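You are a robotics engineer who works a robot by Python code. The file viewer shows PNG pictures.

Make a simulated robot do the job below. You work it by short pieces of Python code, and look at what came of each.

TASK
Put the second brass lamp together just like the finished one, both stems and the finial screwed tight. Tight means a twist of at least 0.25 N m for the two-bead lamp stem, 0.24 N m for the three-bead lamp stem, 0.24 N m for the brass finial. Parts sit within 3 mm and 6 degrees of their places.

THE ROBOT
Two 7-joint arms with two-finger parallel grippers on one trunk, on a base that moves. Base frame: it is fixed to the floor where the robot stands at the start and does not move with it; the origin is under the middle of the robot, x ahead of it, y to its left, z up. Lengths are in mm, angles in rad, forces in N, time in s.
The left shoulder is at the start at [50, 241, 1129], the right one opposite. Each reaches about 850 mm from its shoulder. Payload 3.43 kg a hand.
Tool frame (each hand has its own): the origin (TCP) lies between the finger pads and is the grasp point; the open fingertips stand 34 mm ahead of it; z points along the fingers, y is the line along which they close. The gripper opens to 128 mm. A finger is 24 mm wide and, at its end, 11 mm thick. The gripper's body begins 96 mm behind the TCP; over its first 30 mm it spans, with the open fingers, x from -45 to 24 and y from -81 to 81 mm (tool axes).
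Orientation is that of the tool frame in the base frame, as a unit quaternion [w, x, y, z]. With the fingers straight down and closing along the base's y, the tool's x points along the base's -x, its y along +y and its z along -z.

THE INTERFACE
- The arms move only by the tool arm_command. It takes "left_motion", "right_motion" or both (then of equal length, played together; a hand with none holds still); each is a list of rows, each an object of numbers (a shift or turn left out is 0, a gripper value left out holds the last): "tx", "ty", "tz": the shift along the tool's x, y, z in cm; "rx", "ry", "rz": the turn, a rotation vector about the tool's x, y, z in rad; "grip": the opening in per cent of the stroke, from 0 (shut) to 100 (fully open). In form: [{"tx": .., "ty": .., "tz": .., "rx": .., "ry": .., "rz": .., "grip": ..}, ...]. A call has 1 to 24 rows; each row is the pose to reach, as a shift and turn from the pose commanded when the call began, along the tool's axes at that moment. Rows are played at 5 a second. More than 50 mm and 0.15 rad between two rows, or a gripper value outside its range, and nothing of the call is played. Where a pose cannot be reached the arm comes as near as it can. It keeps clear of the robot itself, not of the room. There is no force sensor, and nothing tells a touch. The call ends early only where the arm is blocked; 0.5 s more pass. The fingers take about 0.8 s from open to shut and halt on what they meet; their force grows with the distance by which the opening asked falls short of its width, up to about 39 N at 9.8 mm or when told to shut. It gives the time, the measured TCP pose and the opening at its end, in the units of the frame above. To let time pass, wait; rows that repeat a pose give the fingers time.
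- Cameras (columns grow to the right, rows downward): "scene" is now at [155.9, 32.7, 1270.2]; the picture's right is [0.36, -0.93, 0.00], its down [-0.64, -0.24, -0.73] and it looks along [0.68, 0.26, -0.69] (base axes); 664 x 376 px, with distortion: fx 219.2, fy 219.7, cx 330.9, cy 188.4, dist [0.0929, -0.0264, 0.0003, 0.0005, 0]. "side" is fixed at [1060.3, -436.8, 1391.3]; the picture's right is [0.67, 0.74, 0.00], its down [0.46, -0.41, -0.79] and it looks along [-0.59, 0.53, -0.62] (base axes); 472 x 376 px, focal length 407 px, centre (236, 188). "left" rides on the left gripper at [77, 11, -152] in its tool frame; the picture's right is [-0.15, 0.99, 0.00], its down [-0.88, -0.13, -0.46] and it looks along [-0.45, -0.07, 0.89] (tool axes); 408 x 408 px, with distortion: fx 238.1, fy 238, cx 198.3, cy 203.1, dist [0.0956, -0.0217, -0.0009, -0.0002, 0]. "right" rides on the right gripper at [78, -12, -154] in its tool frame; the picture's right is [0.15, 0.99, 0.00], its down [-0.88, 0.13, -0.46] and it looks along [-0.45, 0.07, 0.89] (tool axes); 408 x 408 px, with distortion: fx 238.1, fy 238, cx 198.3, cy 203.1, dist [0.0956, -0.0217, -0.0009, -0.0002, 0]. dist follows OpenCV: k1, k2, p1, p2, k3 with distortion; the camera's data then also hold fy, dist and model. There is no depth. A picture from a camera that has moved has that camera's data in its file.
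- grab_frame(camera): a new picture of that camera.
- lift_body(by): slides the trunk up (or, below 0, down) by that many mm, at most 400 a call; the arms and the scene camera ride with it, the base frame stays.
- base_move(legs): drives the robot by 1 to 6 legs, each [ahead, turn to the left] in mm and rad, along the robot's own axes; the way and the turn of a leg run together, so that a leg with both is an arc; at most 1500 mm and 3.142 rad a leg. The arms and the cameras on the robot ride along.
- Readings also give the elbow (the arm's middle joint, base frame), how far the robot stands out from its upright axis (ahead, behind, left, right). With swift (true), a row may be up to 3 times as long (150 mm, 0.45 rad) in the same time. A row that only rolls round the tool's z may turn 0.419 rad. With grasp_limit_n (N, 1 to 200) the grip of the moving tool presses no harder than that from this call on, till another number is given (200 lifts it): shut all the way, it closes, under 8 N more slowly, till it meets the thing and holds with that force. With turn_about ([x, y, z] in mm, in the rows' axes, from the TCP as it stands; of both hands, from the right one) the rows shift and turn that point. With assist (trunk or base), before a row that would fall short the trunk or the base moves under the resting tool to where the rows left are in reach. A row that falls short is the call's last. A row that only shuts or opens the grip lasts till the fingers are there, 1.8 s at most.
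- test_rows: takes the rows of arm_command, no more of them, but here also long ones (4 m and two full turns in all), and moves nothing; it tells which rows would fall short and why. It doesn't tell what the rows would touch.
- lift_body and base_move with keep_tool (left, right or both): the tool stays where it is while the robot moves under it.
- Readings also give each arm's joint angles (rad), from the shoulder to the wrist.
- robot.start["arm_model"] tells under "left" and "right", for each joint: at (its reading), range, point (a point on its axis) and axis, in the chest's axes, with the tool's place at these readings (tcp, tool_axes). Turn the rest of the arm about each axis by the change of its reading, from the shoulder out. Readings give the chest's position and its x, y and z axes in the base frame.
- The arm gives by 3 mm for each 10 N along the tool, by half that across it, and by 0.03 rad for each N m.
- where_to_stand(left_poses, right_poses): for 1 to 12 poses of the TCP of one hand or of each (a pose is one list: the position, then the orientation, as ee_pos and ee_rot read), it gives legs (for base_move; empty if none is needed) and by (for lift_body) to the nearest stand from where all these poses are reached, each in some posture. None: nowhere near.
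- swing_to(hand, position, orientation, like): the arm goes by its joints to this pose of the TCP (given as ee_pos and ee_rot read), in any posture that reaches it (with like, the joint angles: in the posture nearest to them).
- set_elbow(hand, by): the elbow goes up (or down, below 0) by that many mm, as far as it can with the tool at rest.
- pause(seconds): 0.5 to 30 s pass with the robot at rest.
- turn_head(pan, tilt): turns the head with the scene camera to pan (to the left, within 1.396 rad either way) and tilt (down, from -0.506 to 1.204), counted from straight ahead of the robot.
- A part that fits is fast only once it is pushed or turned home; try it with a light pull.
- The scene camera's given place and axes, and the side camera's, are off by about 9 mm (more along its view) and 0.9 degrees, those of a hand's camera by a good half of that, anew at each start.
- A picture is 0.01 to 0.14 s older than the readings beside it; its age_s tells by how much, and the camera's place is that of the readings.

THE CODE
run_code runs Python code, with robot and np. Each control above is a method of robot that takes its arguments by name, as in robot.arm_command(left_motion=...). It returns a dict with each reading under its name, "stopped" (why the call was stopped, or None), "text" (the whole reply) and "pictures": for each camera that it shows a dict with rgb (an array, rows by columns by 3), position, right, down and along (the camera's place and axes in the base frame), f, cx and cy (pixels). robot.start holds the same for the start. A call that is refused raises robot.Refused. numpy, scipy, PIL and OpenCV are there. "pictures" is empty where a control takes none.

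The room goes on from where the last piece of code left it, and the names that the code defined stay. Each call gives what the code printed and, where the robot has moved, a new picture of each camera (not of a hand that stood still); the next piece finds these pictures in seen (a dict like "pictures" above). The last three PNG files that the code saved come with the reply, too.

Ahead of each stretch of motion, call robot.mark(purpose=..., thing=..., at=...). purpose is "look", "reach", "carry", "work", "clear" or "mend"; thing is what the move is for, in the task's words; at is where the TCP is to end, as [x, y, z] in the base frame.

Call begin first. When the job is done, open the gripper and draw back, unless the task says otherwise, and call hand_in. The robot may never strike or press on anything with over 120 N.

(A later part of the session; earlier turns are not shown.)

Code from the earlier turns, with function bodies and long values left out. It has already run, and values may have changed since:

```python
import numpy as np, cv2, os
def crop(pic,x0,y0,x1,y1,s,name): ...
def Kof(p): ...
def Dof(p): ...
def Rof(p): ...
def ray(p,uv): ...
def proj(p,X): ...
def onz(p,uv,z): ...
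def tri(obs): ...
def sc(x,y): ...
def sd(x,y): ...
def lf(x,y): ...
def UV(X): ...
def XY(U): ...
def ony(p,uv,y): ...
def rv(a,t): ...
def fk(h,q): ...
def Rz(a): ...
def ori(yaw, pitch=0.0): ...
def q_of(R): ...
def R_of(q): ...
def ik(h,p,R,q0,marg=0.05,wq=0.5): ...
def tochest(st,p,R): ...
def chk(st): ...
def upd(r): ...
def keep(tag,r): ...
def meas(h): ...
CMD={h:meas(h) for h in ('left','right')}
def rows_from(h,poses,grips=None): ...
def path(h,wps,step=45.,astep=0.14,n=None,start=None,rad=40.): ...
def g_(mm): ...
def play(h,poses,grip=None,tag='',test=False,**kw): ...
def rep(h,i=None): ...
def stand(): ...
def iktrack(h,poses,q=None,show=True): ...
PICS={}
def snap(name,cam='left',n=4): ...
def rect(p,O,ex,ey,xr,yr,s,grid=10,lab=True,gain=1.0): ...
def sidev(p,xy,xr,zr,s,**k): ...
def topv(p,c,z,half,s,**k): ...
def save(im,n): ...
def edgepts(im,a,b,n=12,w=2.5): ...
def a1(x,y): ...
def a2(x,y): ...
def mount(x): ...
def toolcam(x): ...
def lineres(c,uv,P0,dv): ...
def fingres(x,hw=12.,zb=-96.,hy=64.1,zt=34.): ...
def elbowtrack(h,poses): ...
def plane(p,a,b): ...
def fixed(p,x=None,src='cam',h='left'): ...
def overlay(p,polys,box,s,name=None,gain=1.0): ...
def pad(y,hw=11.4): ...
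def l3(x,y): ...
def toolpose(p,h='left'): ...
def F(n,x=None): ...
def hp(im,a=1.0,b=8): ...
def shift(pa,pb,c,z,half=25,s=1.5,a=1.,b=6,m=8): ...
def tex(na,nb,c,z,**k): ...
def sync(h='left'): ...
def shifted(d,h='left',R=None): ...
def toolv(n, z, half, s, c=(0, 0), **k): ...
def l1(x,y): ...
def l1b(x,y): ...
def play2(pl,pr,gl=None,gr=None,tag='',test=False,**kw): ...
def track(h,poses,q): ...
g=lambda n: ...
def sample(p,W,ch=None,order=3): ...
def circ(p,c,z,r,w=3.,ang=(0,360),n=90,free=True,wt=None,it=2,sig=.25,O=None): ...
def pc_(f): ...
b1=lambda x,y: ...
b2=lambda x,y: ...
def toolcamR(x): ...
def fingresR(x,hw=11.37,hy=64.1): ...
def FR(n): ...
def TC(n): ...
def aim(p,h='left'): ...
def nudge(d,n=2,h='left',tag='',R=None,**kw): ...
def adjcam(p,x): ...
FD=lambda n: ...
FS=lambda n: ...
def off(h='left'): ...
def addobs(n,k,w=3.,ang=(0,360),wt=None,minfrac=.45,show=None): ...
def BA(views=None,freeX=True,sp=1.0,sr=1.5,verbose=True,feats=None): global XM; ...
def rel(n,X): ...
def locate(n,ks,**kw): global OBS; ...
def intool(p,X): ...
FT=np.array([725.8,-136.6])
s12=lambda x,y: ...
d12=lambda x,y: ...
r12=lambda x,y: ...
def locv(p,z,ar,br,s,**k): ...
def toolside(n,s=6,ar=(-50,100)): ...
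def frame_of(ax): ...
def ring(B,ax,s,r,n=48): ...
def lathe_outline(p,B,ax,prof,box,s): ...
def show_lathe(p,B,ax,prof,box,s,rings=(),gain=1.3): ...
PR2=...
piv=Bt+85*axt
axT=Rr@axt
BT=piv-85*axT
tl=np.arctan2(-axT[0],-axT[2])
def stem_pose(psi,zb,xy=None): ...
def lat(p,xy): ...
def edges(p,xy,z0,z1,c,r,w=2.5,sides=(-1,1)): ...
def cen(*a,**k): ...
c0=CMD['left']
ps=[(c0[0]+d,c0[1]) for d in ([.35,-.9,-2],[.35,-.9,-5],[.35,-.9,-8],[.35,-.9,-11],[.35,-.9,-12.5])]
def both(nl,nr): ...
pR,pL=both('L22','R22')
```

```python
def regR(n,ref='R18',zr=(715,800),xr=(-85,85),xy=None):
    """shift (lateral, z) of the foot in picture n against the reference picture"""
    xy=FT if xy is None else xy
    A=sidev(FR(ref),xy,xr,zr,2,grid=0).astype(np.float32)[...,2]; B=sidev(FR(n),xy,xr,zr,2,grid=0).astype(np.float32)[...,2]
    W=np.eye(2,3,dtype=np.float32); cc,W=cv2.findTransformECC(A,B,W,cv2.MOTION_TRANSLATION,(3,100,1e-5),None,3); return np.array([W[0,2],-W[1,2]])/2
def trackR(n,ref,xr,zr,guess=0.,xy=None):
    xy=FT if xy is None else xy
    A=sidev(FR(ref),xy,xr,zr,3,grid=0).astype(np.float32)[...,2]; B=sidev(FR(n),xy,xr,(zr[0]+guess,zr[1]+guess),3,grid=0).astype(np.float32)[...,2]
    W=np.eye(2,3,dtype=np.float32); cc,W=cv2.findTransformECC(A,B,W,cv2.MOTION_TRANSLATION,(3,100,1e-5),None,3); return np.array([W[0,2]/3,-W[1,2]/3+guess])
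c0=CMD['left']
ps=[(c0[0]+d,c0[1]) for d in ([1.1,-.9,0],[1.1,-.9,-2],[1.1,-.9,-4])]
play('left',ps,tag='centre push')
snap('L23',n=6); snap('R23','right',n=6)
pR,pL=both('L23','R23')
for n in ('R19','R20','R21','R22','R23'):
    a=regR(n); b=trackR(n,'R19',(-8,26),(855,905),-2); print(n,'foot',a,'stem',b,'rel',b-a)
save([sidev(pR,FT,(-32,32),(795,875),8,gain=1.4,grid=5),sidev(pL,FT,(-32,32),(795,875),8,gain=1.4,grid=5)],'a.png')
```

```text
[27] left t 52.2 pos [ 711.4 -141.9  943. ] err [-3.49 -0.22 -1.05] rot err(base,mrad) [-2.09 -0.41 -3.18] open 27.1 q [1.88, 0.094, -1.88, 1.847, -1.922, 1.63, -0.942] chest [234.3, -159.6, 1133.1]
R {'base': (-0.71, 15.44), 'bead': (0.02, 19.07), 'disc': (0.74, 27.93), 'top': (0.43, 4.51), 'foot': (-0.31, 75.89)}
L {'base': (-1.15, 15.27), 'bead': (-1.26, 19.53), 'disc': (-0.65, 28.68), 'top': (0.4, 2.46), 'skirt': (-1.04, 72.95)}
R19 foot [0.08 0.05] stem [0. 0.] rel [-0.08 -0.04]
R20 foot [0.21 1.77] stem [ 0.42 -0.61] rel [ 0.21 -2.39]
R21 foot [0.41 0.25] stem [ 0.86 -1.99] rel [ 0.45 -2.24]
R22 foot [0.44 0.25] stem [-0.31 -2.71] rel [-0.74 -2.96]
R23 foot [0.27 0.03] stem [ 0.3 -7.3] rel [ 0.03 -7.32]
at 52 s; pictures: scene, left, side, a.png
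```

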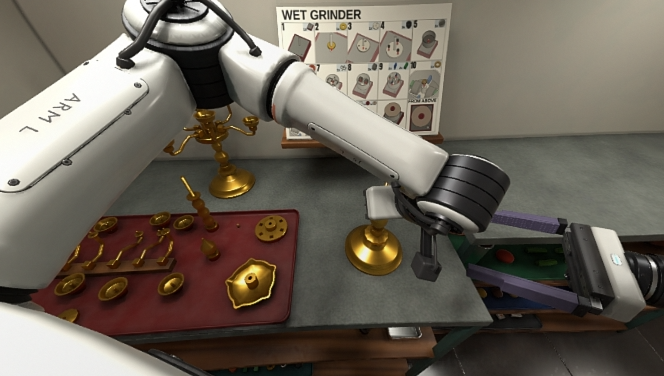

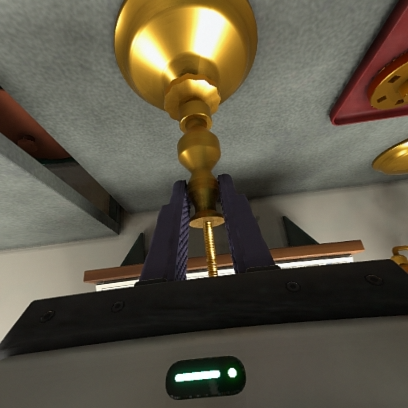

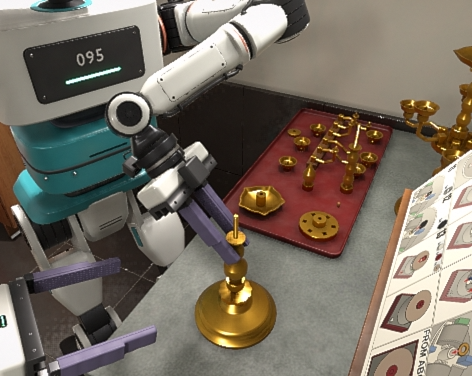

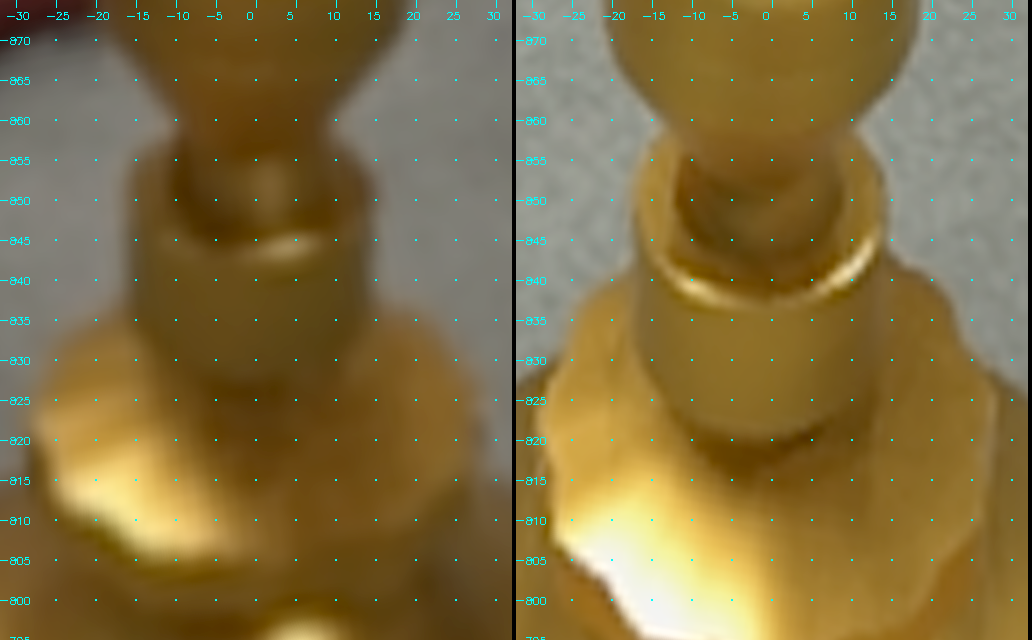

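```python
nudge([0,0,-6],n=3,tag='to thread')
snap('L24',n=4); snap('R24','right',n=6)
for n in ('R24',):
    a=regR(n); b=trackR(n,'R19',(-8,26),(855,905),-10); print(n,'foot',a,'stem',b,'rel',b-a)
save([sidev(FR('R24'),FT,(-32,32),(795,875),8,gain=1.4,grid=5),sidev(F('L24'),FT,(-32,32),(795,875),8,gain=1.4,grid=5)],'a.png')
```

```text
[28] left t 53.0 pos [ 711.7 -142.2  940.2] err [-3.19 -0.52  2.15] rot err(base,mrad) [-2.76 -0.56 -1.35] open 27.1 q [1.873, 0.093, -1.887, 1.847, -1.927, 1.627, -0.935] chest [233.7, -159.6, 1133.2]
R24 foot [0.36 0.16] stem [  0.29 -10.9 ] rel [ -0.07 -11.06]
at 53 s; pictures: scene, left, side, a.png
```

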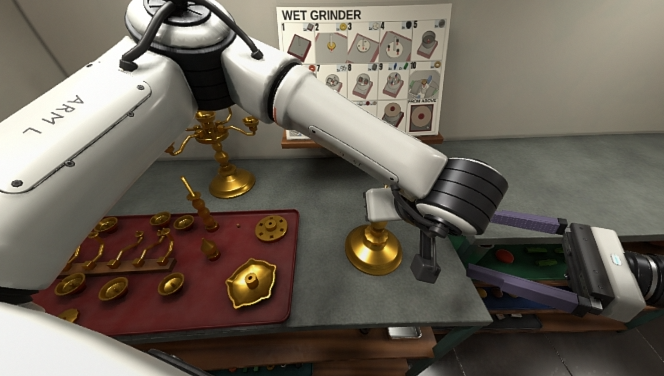

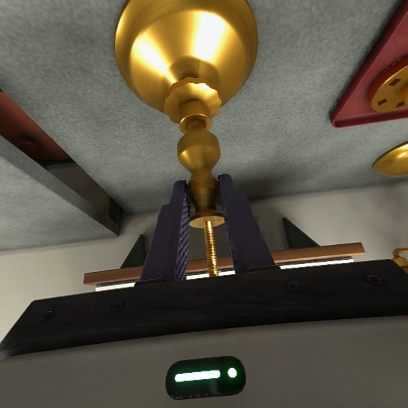

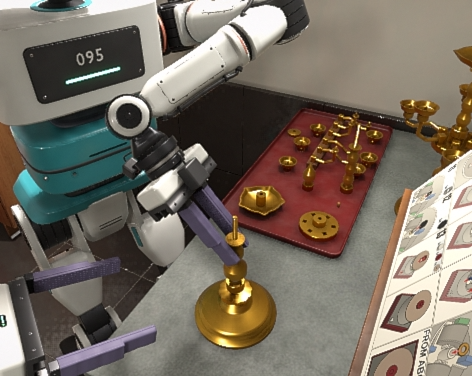

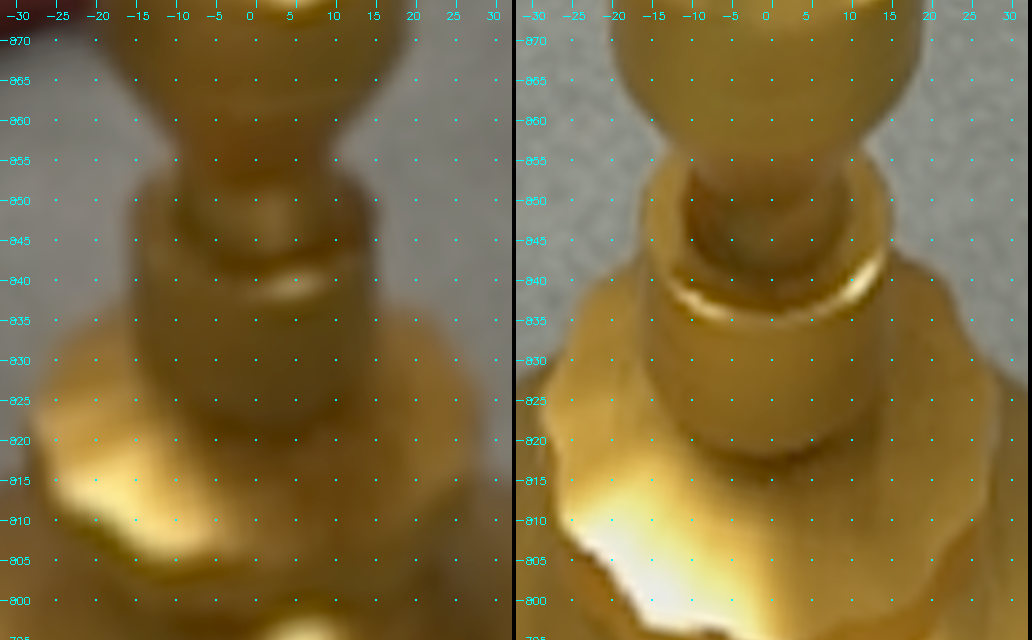

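```python
def orbit(center,ang,n,dz=0.,h='left'):
    p0,R0_=CMD[h]; out=[]; v=np.ones(n)
    if n>=4: v[0]=.6; v[-1]=.5
    for s in np.cumsum(v)/v.sum():
        M=Rz(ang*s); c=np.array([center[0],center[1],0.])
        out.append((c+M@(p0-c)+[0,0,dz*s],M@R0_))
    return out
Bw=CMD['left'][0]+CMD['left'][1]@BT
a=shifted([0,0,-1.5]); ps=orbit(Bw,-1.15,10,dz=-1.5); ps=[a]+[(p+[0,0,-1.5],R) for p,R in ps]
r=play('left',ps,test=True); assert 'every row' in r['text']
robot.mark(purpose='work',thing='two-bead lamp stem',at=list(ps[-1][0]))
play('left',ps,tag='first turn')
snap('L25',n=4); snap('R25','right',n=6)
for n in ('R25',):
    a=regR(n); b=trackR(n,'R24',(-26,26),(845,892),-1); print(n,'foot',a,'stem',b,'rel',b-a)
save([sidev(FR('R25'),FT,(-32,32),(795,875),8,gain=1.4,grid=5),sidev(F('L25'),FT,(-32,32),(795,875),8,gain=1.4,grid=5),show_lathe(TC('L25'),BT,axT,PR2,(160,70,245,280),4,rings=[(114,14.7),(14,15)])],'a.png')
```

```text
11 every row is in reach
[29] left t 55.5 pos [ 713.7 -125.9  940. ] err [-4.16 -1.    4.95] rot err(base,mrad) [-4.51 -1.31 -1.94] open 27.1 q [1.983, 0.668, -2.073, 2.147, -2.07, 0.728, -2.079] chest [232.6, -158.6, 1131.2]
R25 foot [-0.43  0.9 ] stem [-0.59  0.45] rel [-0.16 -0.44]
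at 56 s; pictures: scene, left, side, a.png
```

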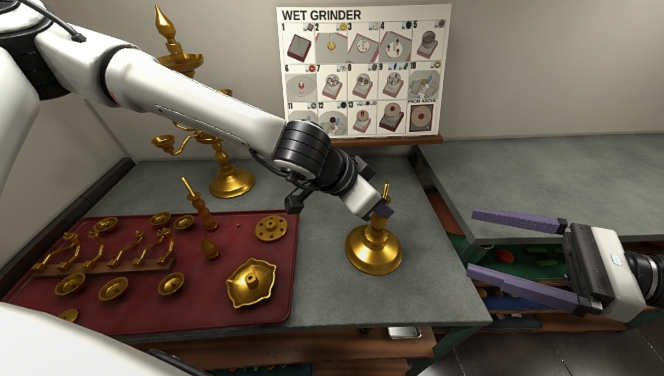

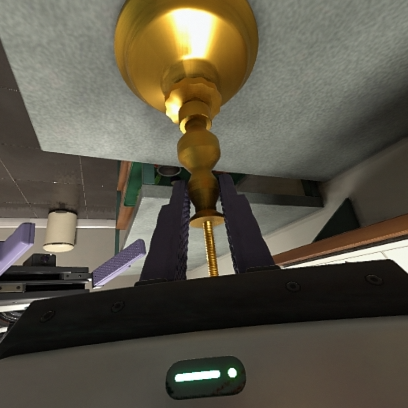

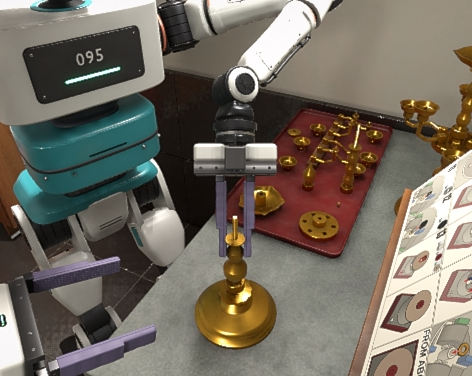

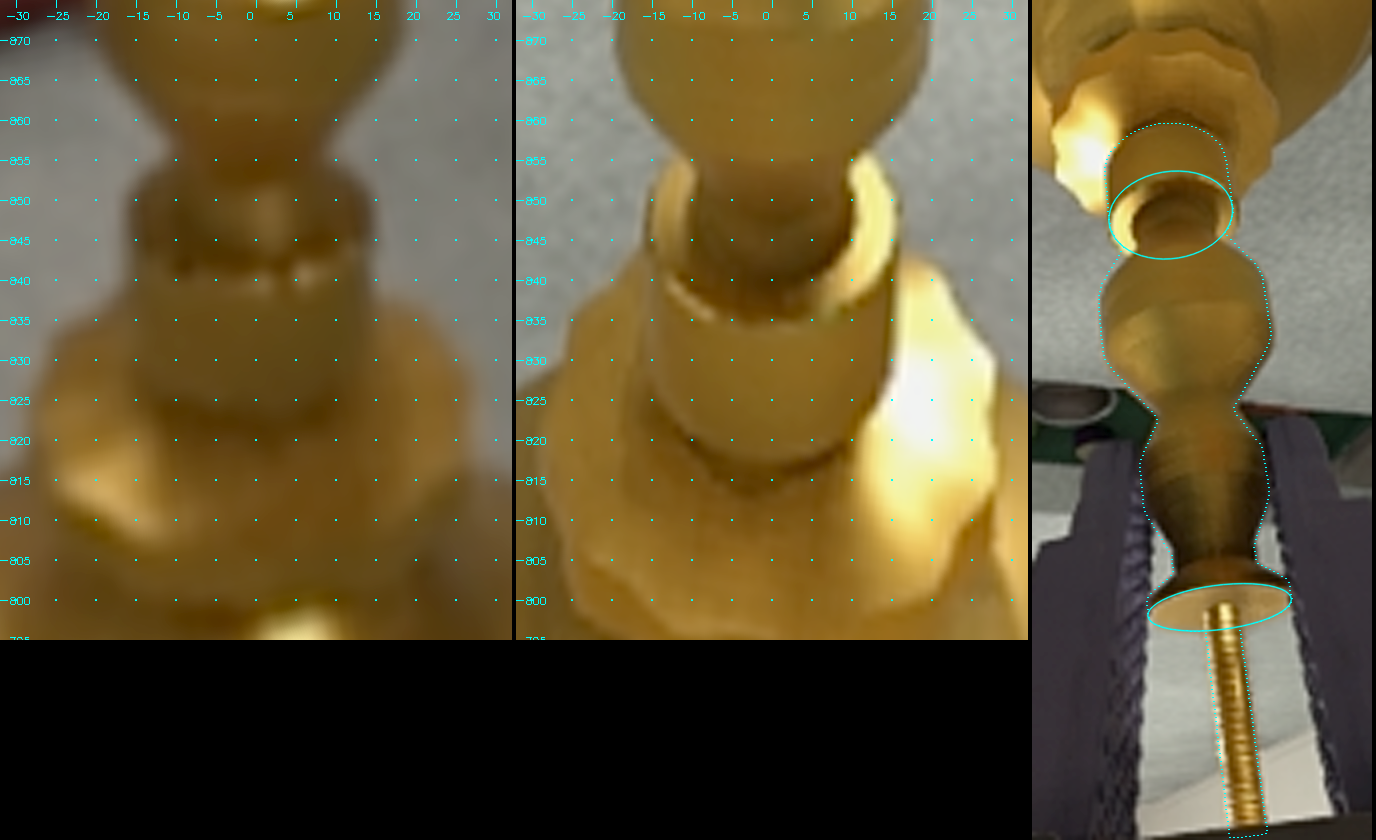

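```python
a=shifted([0,0,3.5])
play('left',[a,a,a,a],grip=[0,35,35,35],tag='cage')
snap('L26',n=4); snap('R26','right',n=6)
pR,pL=FR('R26'),F('L26')
print('R',dict(base=cen(pR,FT,838,846,0,15.3),bead=cen(pR,FT,871,878,0,19.3),top=cen(pR,FT,965,980,0,3.5),foot=cen(pR,FT,748,756,0,76,w=4)))
print('L',dict(base=cen(pL,FT,842,847,0,15.3),bead=cen(pL,FT,871,878,0,19.3),top=cen(pL,FT,965,980,0,3.5)))
save([sidev(pR,FT,(-32,32),(795,1005),5,gain=1.4,grid=10),sidev(pL,FT,(-32,32),(795,1005),5,gain=1.4,grid=10)],'a.png')
```

```text
[30] left t 56.8 pos [ 714.4 -126.3  939.7] err [-3.46 -1.4   1.15] rot err(base,mrad) [-4.51 -1.31 -1.94] open 34.9 q [1.983, 0.67, -2.073, 2.147, -2.07, 0.728, -2.08] chest [233.4, -160.5, 1131.1]
R {'base': (-1.12, 15.54), 'bead': (-1.28, 19.66), 'top': (-0.02, 3.72), 'foot': (-1.06, 75.63)}
L {'base': (0.31, 15.39), 'bead': (0.94, 19.74), 'top': (0.71, 3.07)}
at 57 s; pictures: scene, left, side, a.png
```

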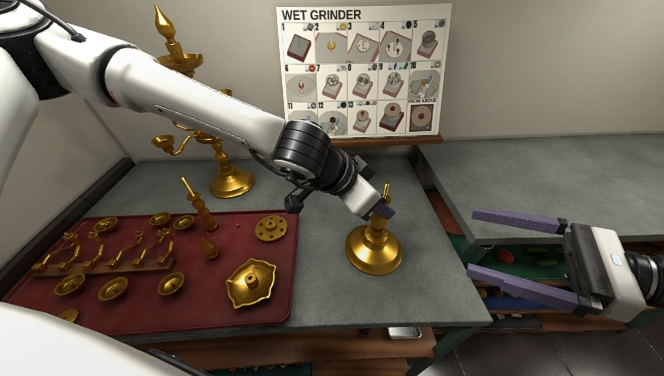

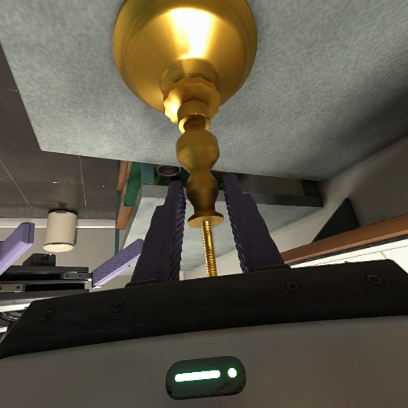

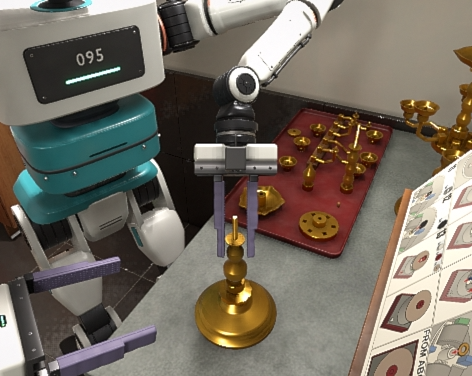

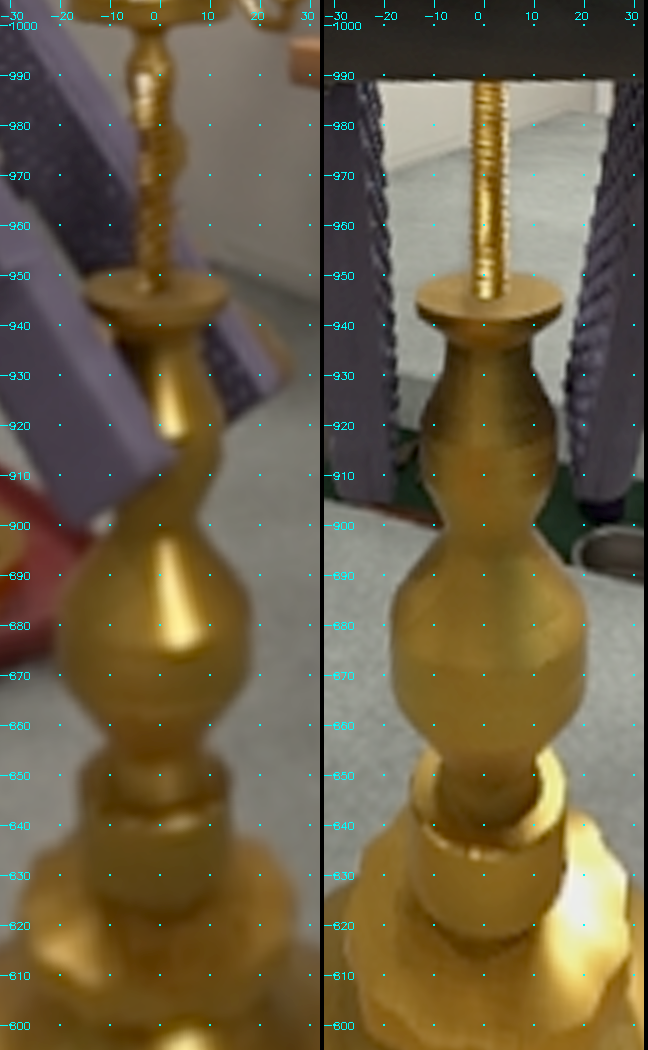

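```python
psi=np.arctan2(-CMD['left'][1][1,0],-CMD['left'][1][0,0]); print(psi)
axis_cmd=np.array([725.0,-136.6])+[2.8,0.8]
pv=CMD['left'][0]+CMD['left'][1]@piv
wps=[]
for s in (0.25,0.5,0.75):
    R=ori(psi+0.15*s,tl*(1-s)); pp=pv*(1-s)+np.r_[axis_cmd,905-27]*s*0+np.r_[axis_cmd,pv[2]]*s
    wps.append((pp-R@[0,0,27],R))
wps.append((np.r_[axis_cmd,930],ori(psi+0.15)))
ps=path('left',wps+[(np.r_[axis_cmd,905],ori(psi+0.4))],rad=10,step=30)
def rollrows(p,R,ang,dz=0.,per=0.40):
    n=int(np.ceil(abs(ang)/per+0.9)); v=np.ones(n)
    if n>=3: v[0]=.6; v[-1]=.5
    return [(np.array(p)+[0,0,dz*s],R@Rz(-ang*s)) for s in np.cumsum(v)/v.sum()]
ps2=rollrows(*ps[-1],4.87-(psi+0.4))
print(len(ps),len(ps2)); r=play('left',ps+ps2,test=True); assert 'every row' in r['text']
robot.mark(purpose='reach',thing='two-bead lamp stem',at=[725,-136.6,906])
play('left',ps+ps2,grip=[55]*(len(ps)+len(ps2)),tag='wind 1')
snap('L27'); snap('R27','right')
def footrel(n,show=True):
    p=F(n); a=np.degrees(np.arctan2(p['Rt'][1,0],p['Rt'][0,0]))
    f=circ(p,FT,765,74.44,4,ang=[(a-85,a+85)],wt=(0,0,-1),free=False); f=circ(p,f['c'],765,74.44,2,ang=[(a-85,a+85)],wt=(0,0,-1),free=False)
    if show: print(n,'rim',pc_(f),'rel',f['c']-p['tcp'][:2],'tool',intool(p,[*f['c'],p['tcp'][2]]))
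    return f['c']-p['tcp'][:2]
footrel('L27')
p=F('L27'); f=circ(p,FT,945.5,14.7,3,n=120); print('collar',pc_(f),f['c']-p['tcp'][:2])
save([sidev(FR('R27'),FT,(-50,50),(795,1005),4,gain=1.4,grid=10),topv(p,FT,945.5,40,9)],'a.png')
```

```text
-0.7334269620852003
8 14
22 every row is in reach
[31] left t 61.7 pos [ 726.4 -137.7  907.7] err [-1.4 -1.9  2.7] rot err(base,mrad) [-2.6  -3.04  2.44] open 55.2 q [2.103, 0.079, -2.321, 1.442, -0.852, 1.054, 2.721] chest [233.3, -159.2, 1133.0]
L27 rim (726.15, -137.21) z 765.0 r 74.44 n 42/42 rms 0.13 rel [-0.25  0.49] tool [ 0.52 -0.17 -0.  ]
collar (726.06, -138.46) z 945.5 r 15.03 n 90/120 rms 0.12 [-0.34 -0.76]
at 62 s; pictures: scene, left, side, a.png
```

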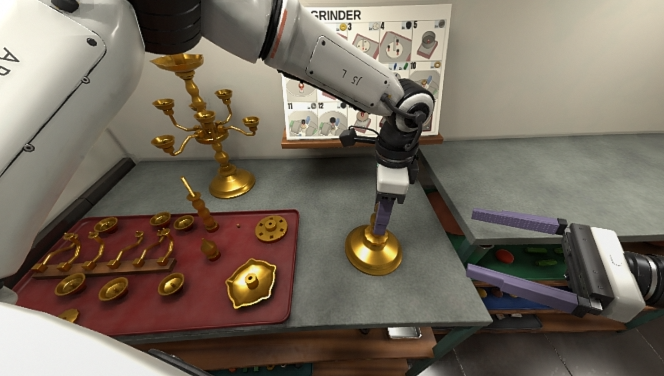

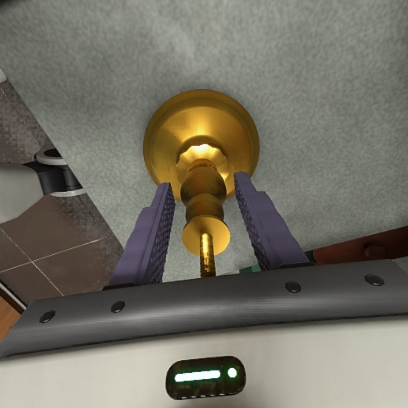

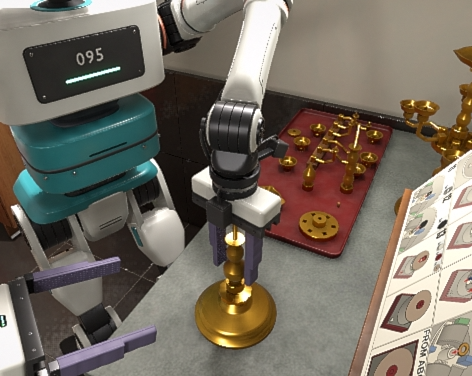

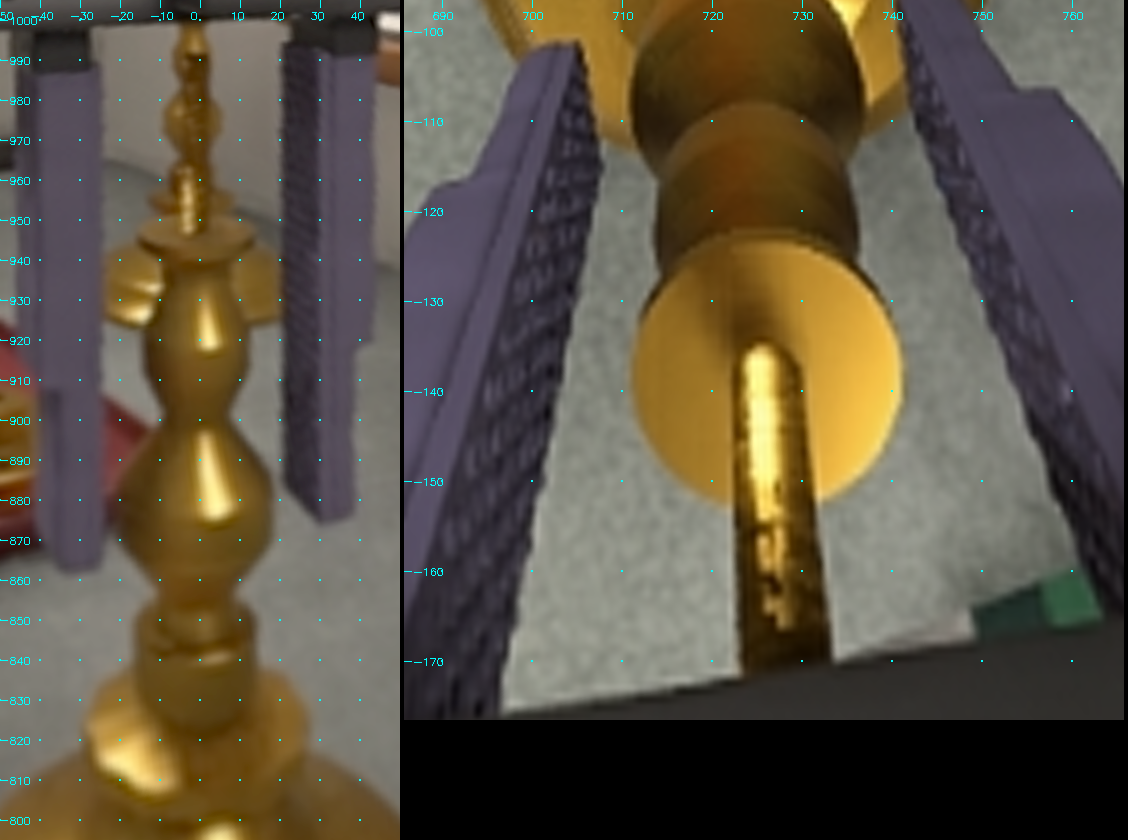

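```python
robot.mark(purpose='work',thing='two-bead lamp stem',at=[725,-136.6,904])
a=shifted([-0.2,0.2,0])
play('left',[a,a,a,a,a],grip=[42,0,0,0,0],tag='grip bead',grasp_limit_n=25)
ps=rollrows(*CMD['left'],-5.55,dz=-2.2)
r=play('left',ps,test=True); assert 'every row' in r['text']
play('left',ps,tag='stroke 1')
snap('L28'); snap('R28','right')
footrel('L28')
a=regR('R28'); a0=regR('R27'); b=trackR('R28','R27',(-19,19),(835,865),-2); print('foot',a0,a,'stem',b,'rel',b-(a-a0))
save([sidev(FR(n),FT,(-40,40),(795,915),7,gain=1.4,grid=5) for n in ('R27','R28')],'a.png')
```

```text
[32] left t 63.4 pos [ 726.2 -135.9  907.8] err [-1.4 -0.3  2.8] rot err(base,mrad) [-2.6  -3.04  2.44] open 39.2 q [2.105, 0.08, -2.323, 1.445, -0.853, 1.052, 2.723] chest [233.3, -159.2, 1133.0]
15 every row is in reach
[33] left t 66.8 pos [ 725.2 -137.4  904.9] err [-2.4 -1.8  2.1] rot err(base,mrad) [ 0.67  1.89 -5.24] open 39.2 q [1.733, 0.264, -1.765, 1.436, -1.393, 1.445, -2.648] chest [233.2, -159.6, 1130.2]
L28 rim (725.59, -137.60) z 765.0 r 74.44 n 41/42 rms 0.27 rel [ 0.39 -0.2 ] tool [-0.43  0.09 -0.  ]
foot [-0.37  1.71] [-0.36  1.79] stem [ 0.05 -1.33] rel [ 0.04 -1.42]
at 67 s; pictures: scene, left, side, a.png
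```

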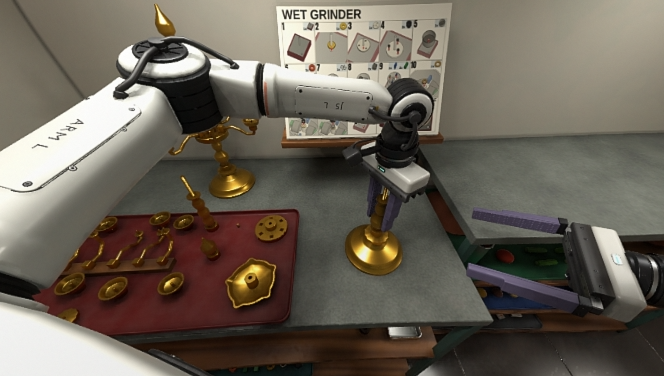

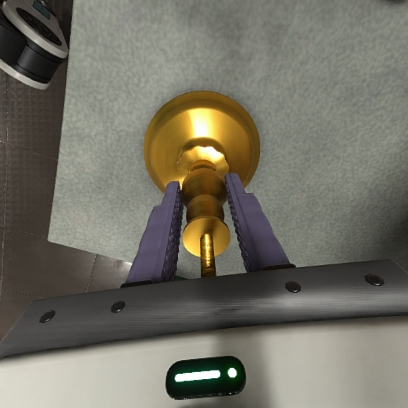

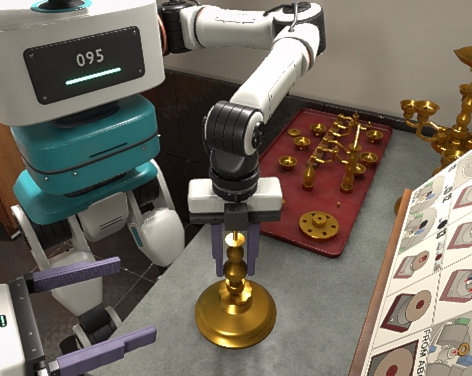

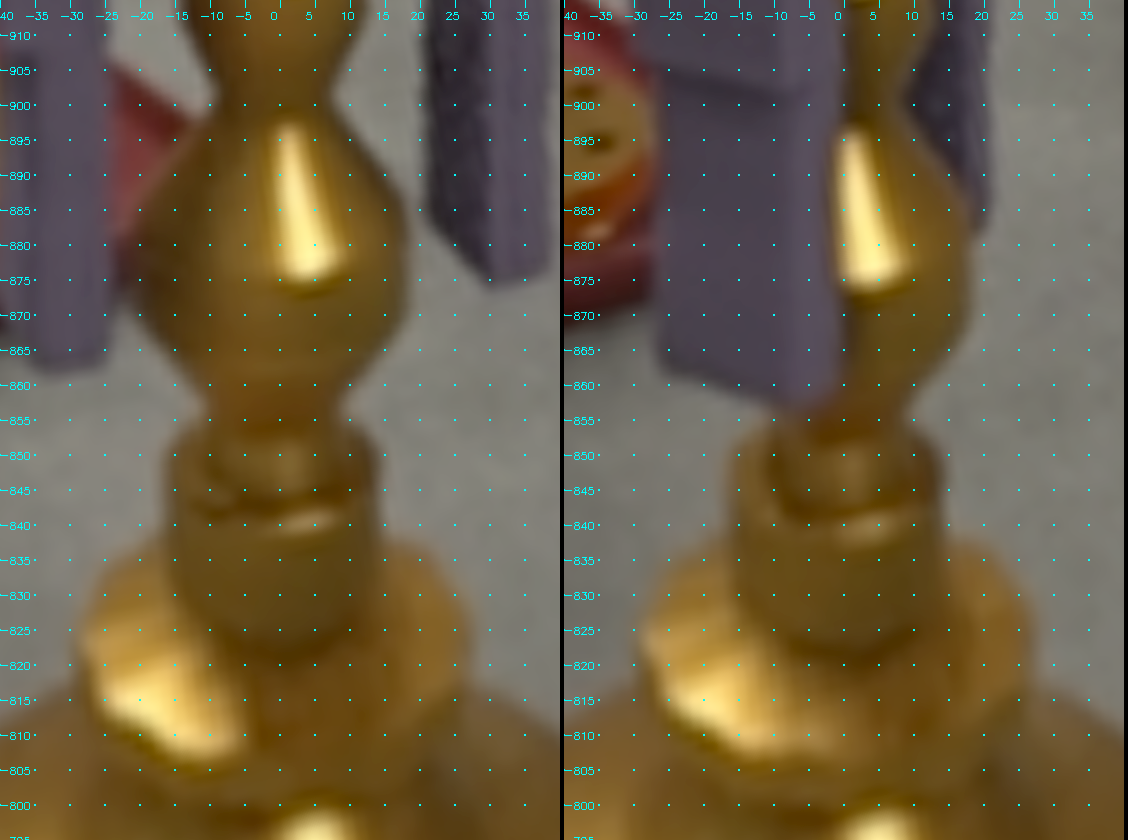

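```python
PRF=[(0,75),(5,75),(12,68),(14,62),(20,60),(37,31),(52,19),(55,18.5)]
FT=np.array([725.2,-136.6])
im1=show_lathe(FR('R6'),[725.8,-136.6,760],[0,0,1],PRF,(135,150,240,240),8,rings=[(20,60),(37,31),(55,18.5)])
im2=show_lathe(FD('D2'),[725.8,-136.6,760],[0,0,1],PRF,(188,270,285,355),8,rings=[(20,60),(37,31),(55,18.5)])
save([im1,im2],'a.png')
save(topv(F('L6'),(725.2,-136.4),780,80,6,grid=10),'b.png')
```

```text
at 67 s; pictures: a.png, b.png
```

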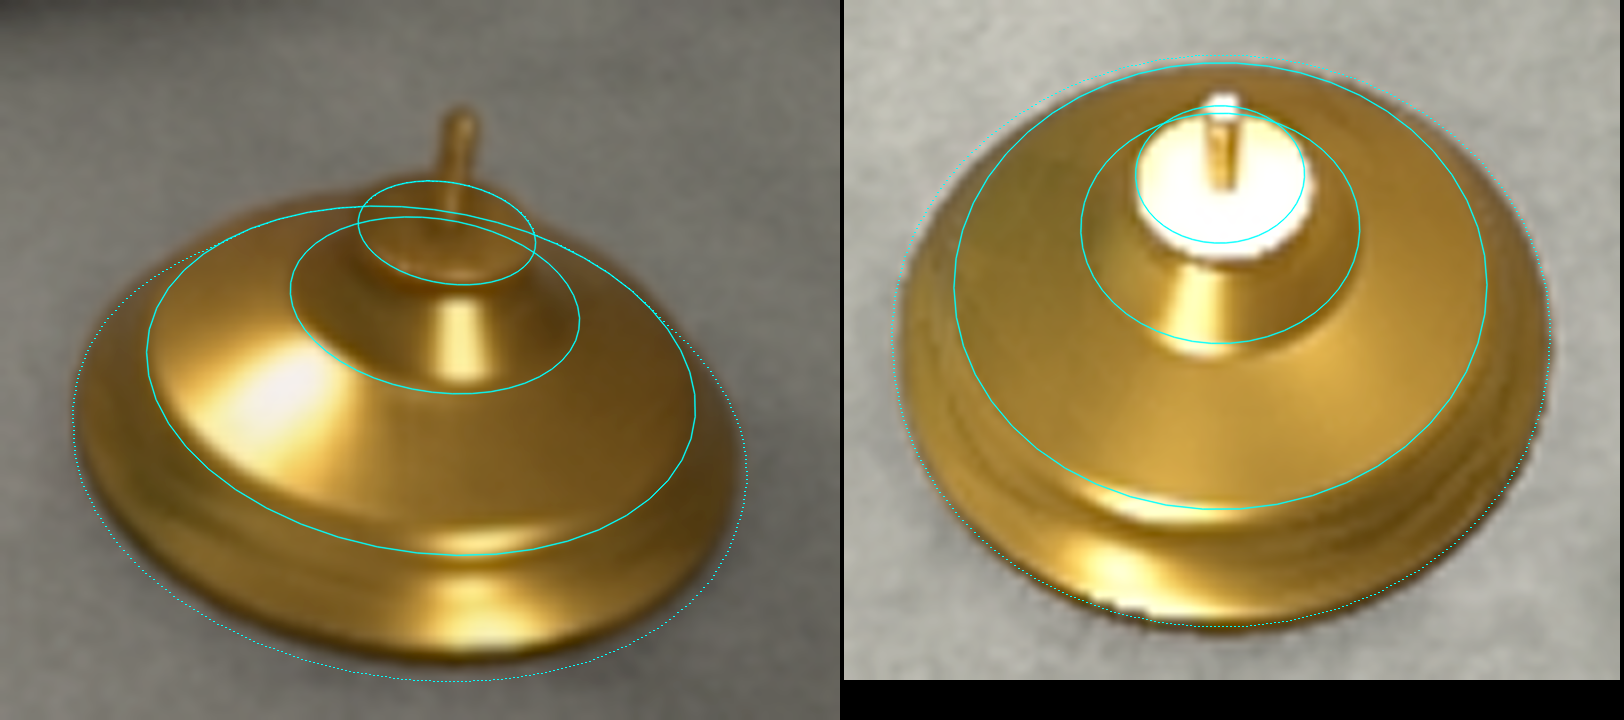

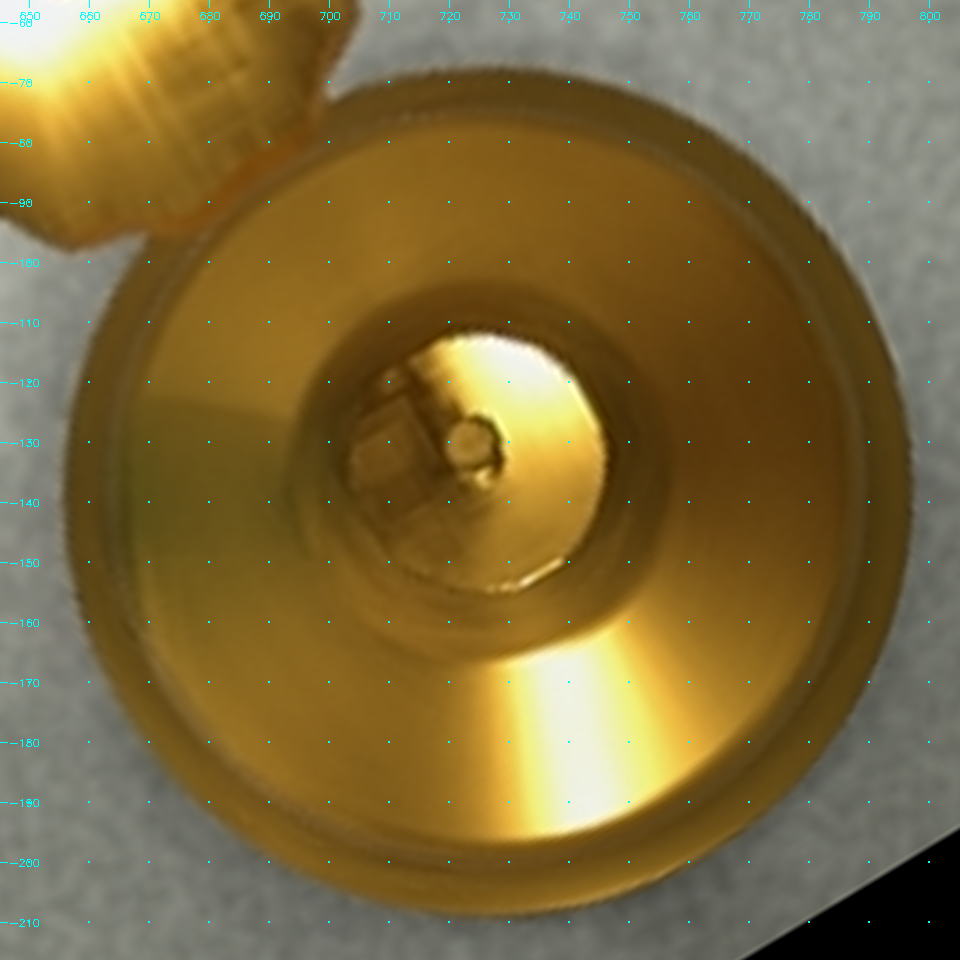

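```python
hd=1.4; dR3=np.array([np.cos(hd),np.sin(hd),0]); Rs=ori(hd,1.2)@Rz(np.pi)
footR=np.array([724.6,-136.0,0])+(CMD['right'][0]-meas('right')[0])*[1,1,0]
steady=(footR-27.6*dR3+[0,0,807],Rs)
pr=path('right',[(footR-60*dR3+[0,0,835],Rs),(steady[0]+[0,0,14],Rs)],n=12,rad=25)+[(steady[0]+[0,0,z],Rs) for z in (10,7,4,2,0)]
a=CMD['left']; pl=[a,a]+rollrows(*a,5.55)
print(len(pl),len(pr)); r=play2(pl,pr,test=True); assert 'every row' in r['text']
robot.mark(purpose='reach',thing='lamp foot',at=list(steady[0]))
play2(pl,pr,gl=[55],gr=[120,110,100,92,88],tag='steady+wind')
snap('L29'); snap('R29','right'); footrel('L29')
crop(PICS['R29'],60,0,350,280,4,'a.png')
```

```text
17 17
17 every row is in reach
[34] left t 70.6 pos [ 723.6 -135.8  901.8] err [-4.  -0.2 -1. ] rot err(base,mrad) [-1.08 -4.34  3.74] open 55.2 q [2.08, 0.094, -2.292, 1.449, -0.899, 1.07, 2.752] chest [233.2, -158.5, 1130.7]
[34] right t 70.6 pos [ 721.  -165.1  812.8] err [ 1.08 -1.51  5.8 ] rot err(base,mrad) [12.13 -5.67 -0.48] open 88.2 q [0.929, 0.66, -1.4, 1.508, -0.763, 0.546, -1.48] chest [233.2, -158.5, 1130.7]
L29 rim (725.33, -136.25) z 765.0 r 74.44 n 41/42 rms 0.27 rel [ 1.73 -0.45] tool [-0.72  1.63  0.01]
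at 71 s; pictures: scene, right, left, side, a.png
```

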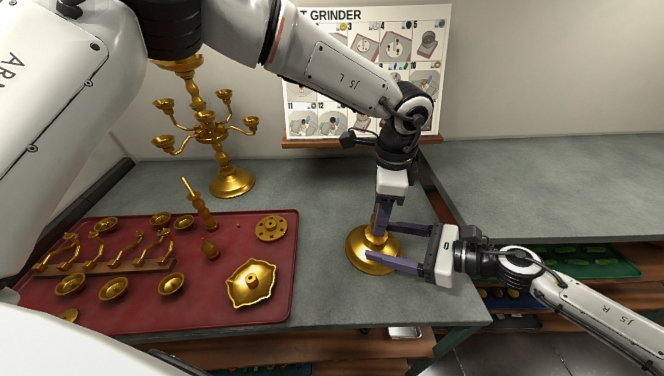

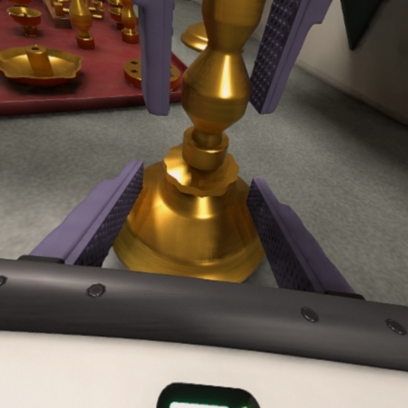

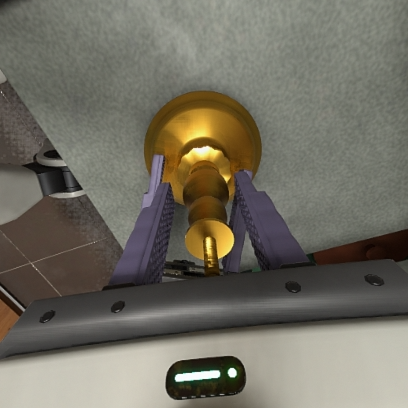

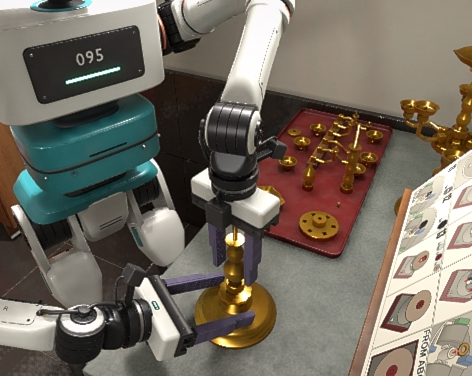

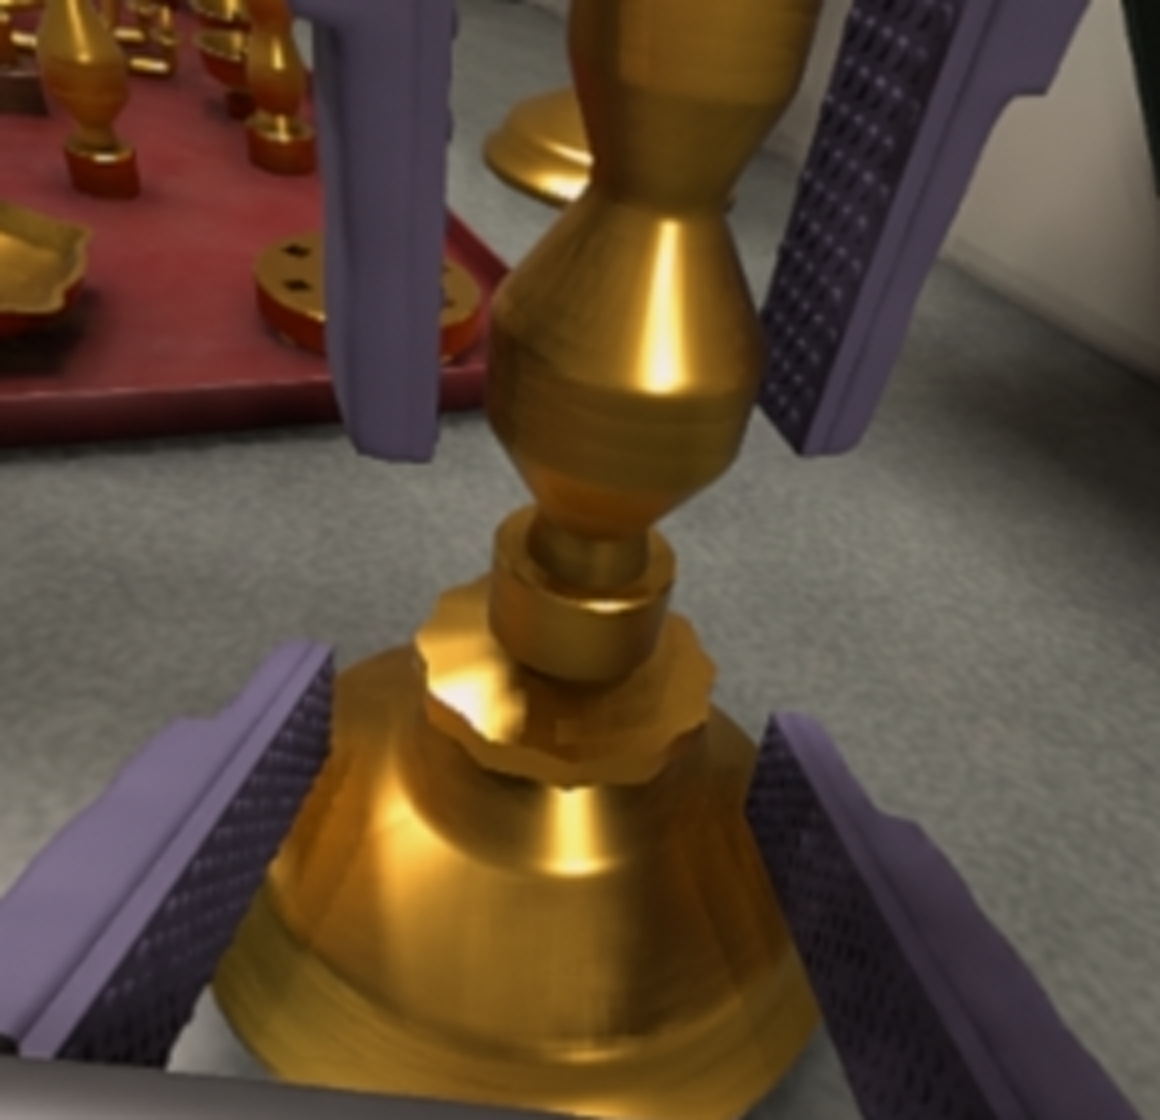

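```python
robot.mark(purpose='work',thing='two-bead lamp stem',at=[725,-136.6,902])
a=shifted([1.2,-0.3,0.8])
play('left',[a,a,a,a],grip=[42,0,0,0],tag='grip bead',grasp_limit_n=20)
snap('R30a','right')
ps=rollrows(*CMD['left'],-5.55,dz=-1.4)
play('left',ps,tag='stroke 2')
snap('L30'); snap('R30','right'); footrel('L30')
def sink(n,ref,xs=(-18,18),zs=(828,856)):
    a=trackR(n,ref,(-26,26),(785,812),0); b=trackR(n,ref,xs,zs,-1); print(n,'foot',a,'stem',b,'rel',b-a); return b-a
sink('R30a','R29'); sink('R30','R30a')
save([sidev(FR(n),FT,(-35,35),(790,870),9,gain=1.4,grid=5) for n in ('R30a','R30')],'a.png')
```

```text
[35] left t 72.2 pos [ 725.1 -137.   903.3] err [-3.7 -1.1 -0.3] rot err(base,mrad) [ 1.52 -1.3  -4.72] open 39.5 q [2.077, 0.096, -2.288, 1.44, -0.899, 1.077, 2.738] chest [233.5, -158.5, 1130.7]
[36] left t 75.6 pos [ 726.3 -136.5  903.5] err [-2.5 -0.6  1.3] rot err(base,mrad) [ 0.    0.   -3.36] open 39.5 q [1.733, 0.264, -1.777, 1.438, -1.393, 1.431, -2.644] chest [233.3, -158.5, 1130.5]
L30 rim (726.41, -136.60) z 765.0 r 74.44 n 40/42 rms 0.15 rel [ 0.11 -0.1 ] tool [-0.15 -0.01  0.  ]
R30a foot [ 0.45 -0.13] stem [-0.02  0.01] rel [-0.47  0.14]
R30 foot [ 0.07 -0.19] stem [-0.04 -1.38] rel [-0.11 -1.19]
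at 76 s; pictures: scene, left, side, a.png
```

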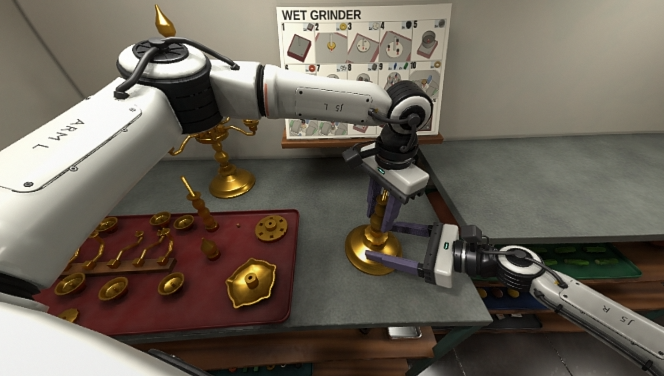

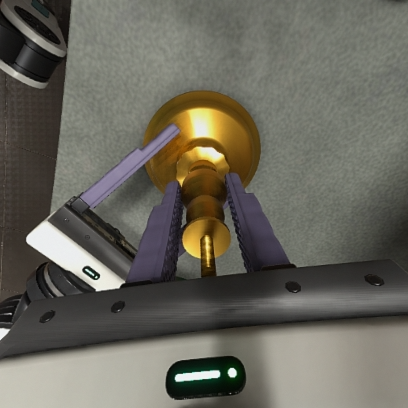

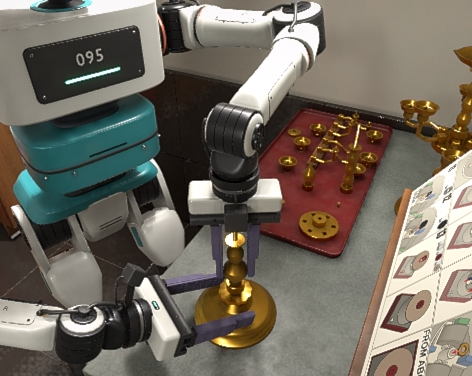

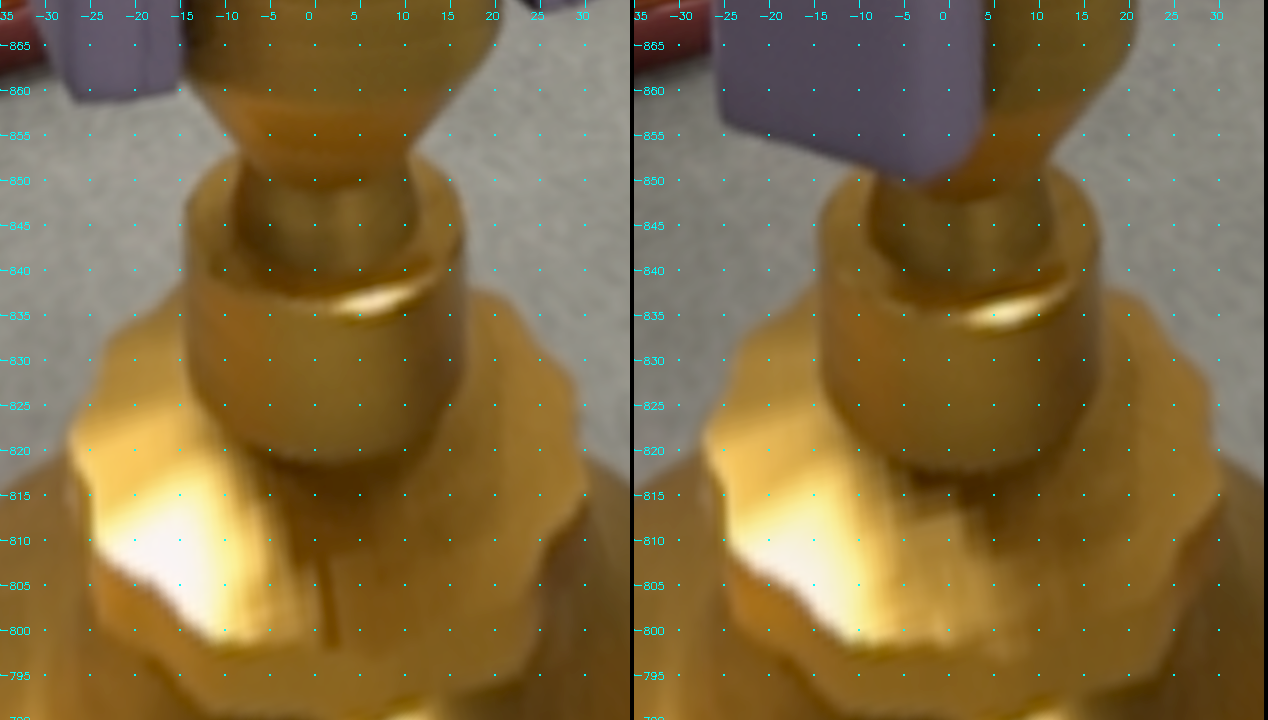

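```python
p=FR('R30'); print(p['position'])
ax_=FT+lat(p,FT)*1.3
def zof(p,xy,r,zapp):
    D=np.linalg.norm(np.array(xy)-p['position'][:2]); H=p['position'][2]; return H-(H-zapp)*(D-r)/D
print('base bottom',zof(p,ax_,15.5,817.3),'base top',zof(p,ax_,15.5,834),'disc rim top',zof(p,ax_,28.3,797.5),'disc rim bottom',zof(p,ax_,28.3,790.5))
p=F('L2'); print(p['position'])
# finished lamp, same measures
for xy in [(816,378)]:
    print([cen(p,xy,z,z+4,3,r) for z,r in ((878,19.5),(1044,12.5))])
FL=np.array([816,378.])
save([sidev(F('L2'),FL,(-35,40),(790,905),8,gain=1.4,grid=5),sidev(FR('R30'),FT,(-35,35),(780,895),8,gain=1.4,grid=5),sidev(F('L26'),FT,(-35,35),(780,895),8,gain=1.4,grid=5)],'a.png')
```

```text
[ 691.57 -275.05  936.02]
base bottom 830.2145989719799 base top 845.0979072601473 disc rim top 825.0122026422857 disc rim bottom 819.4025315127283
[ 501.86  272.6  1133.11]
[(2.51, 18.35), (3.05, 12.34)]
at 76 s; pictures: a.png
```

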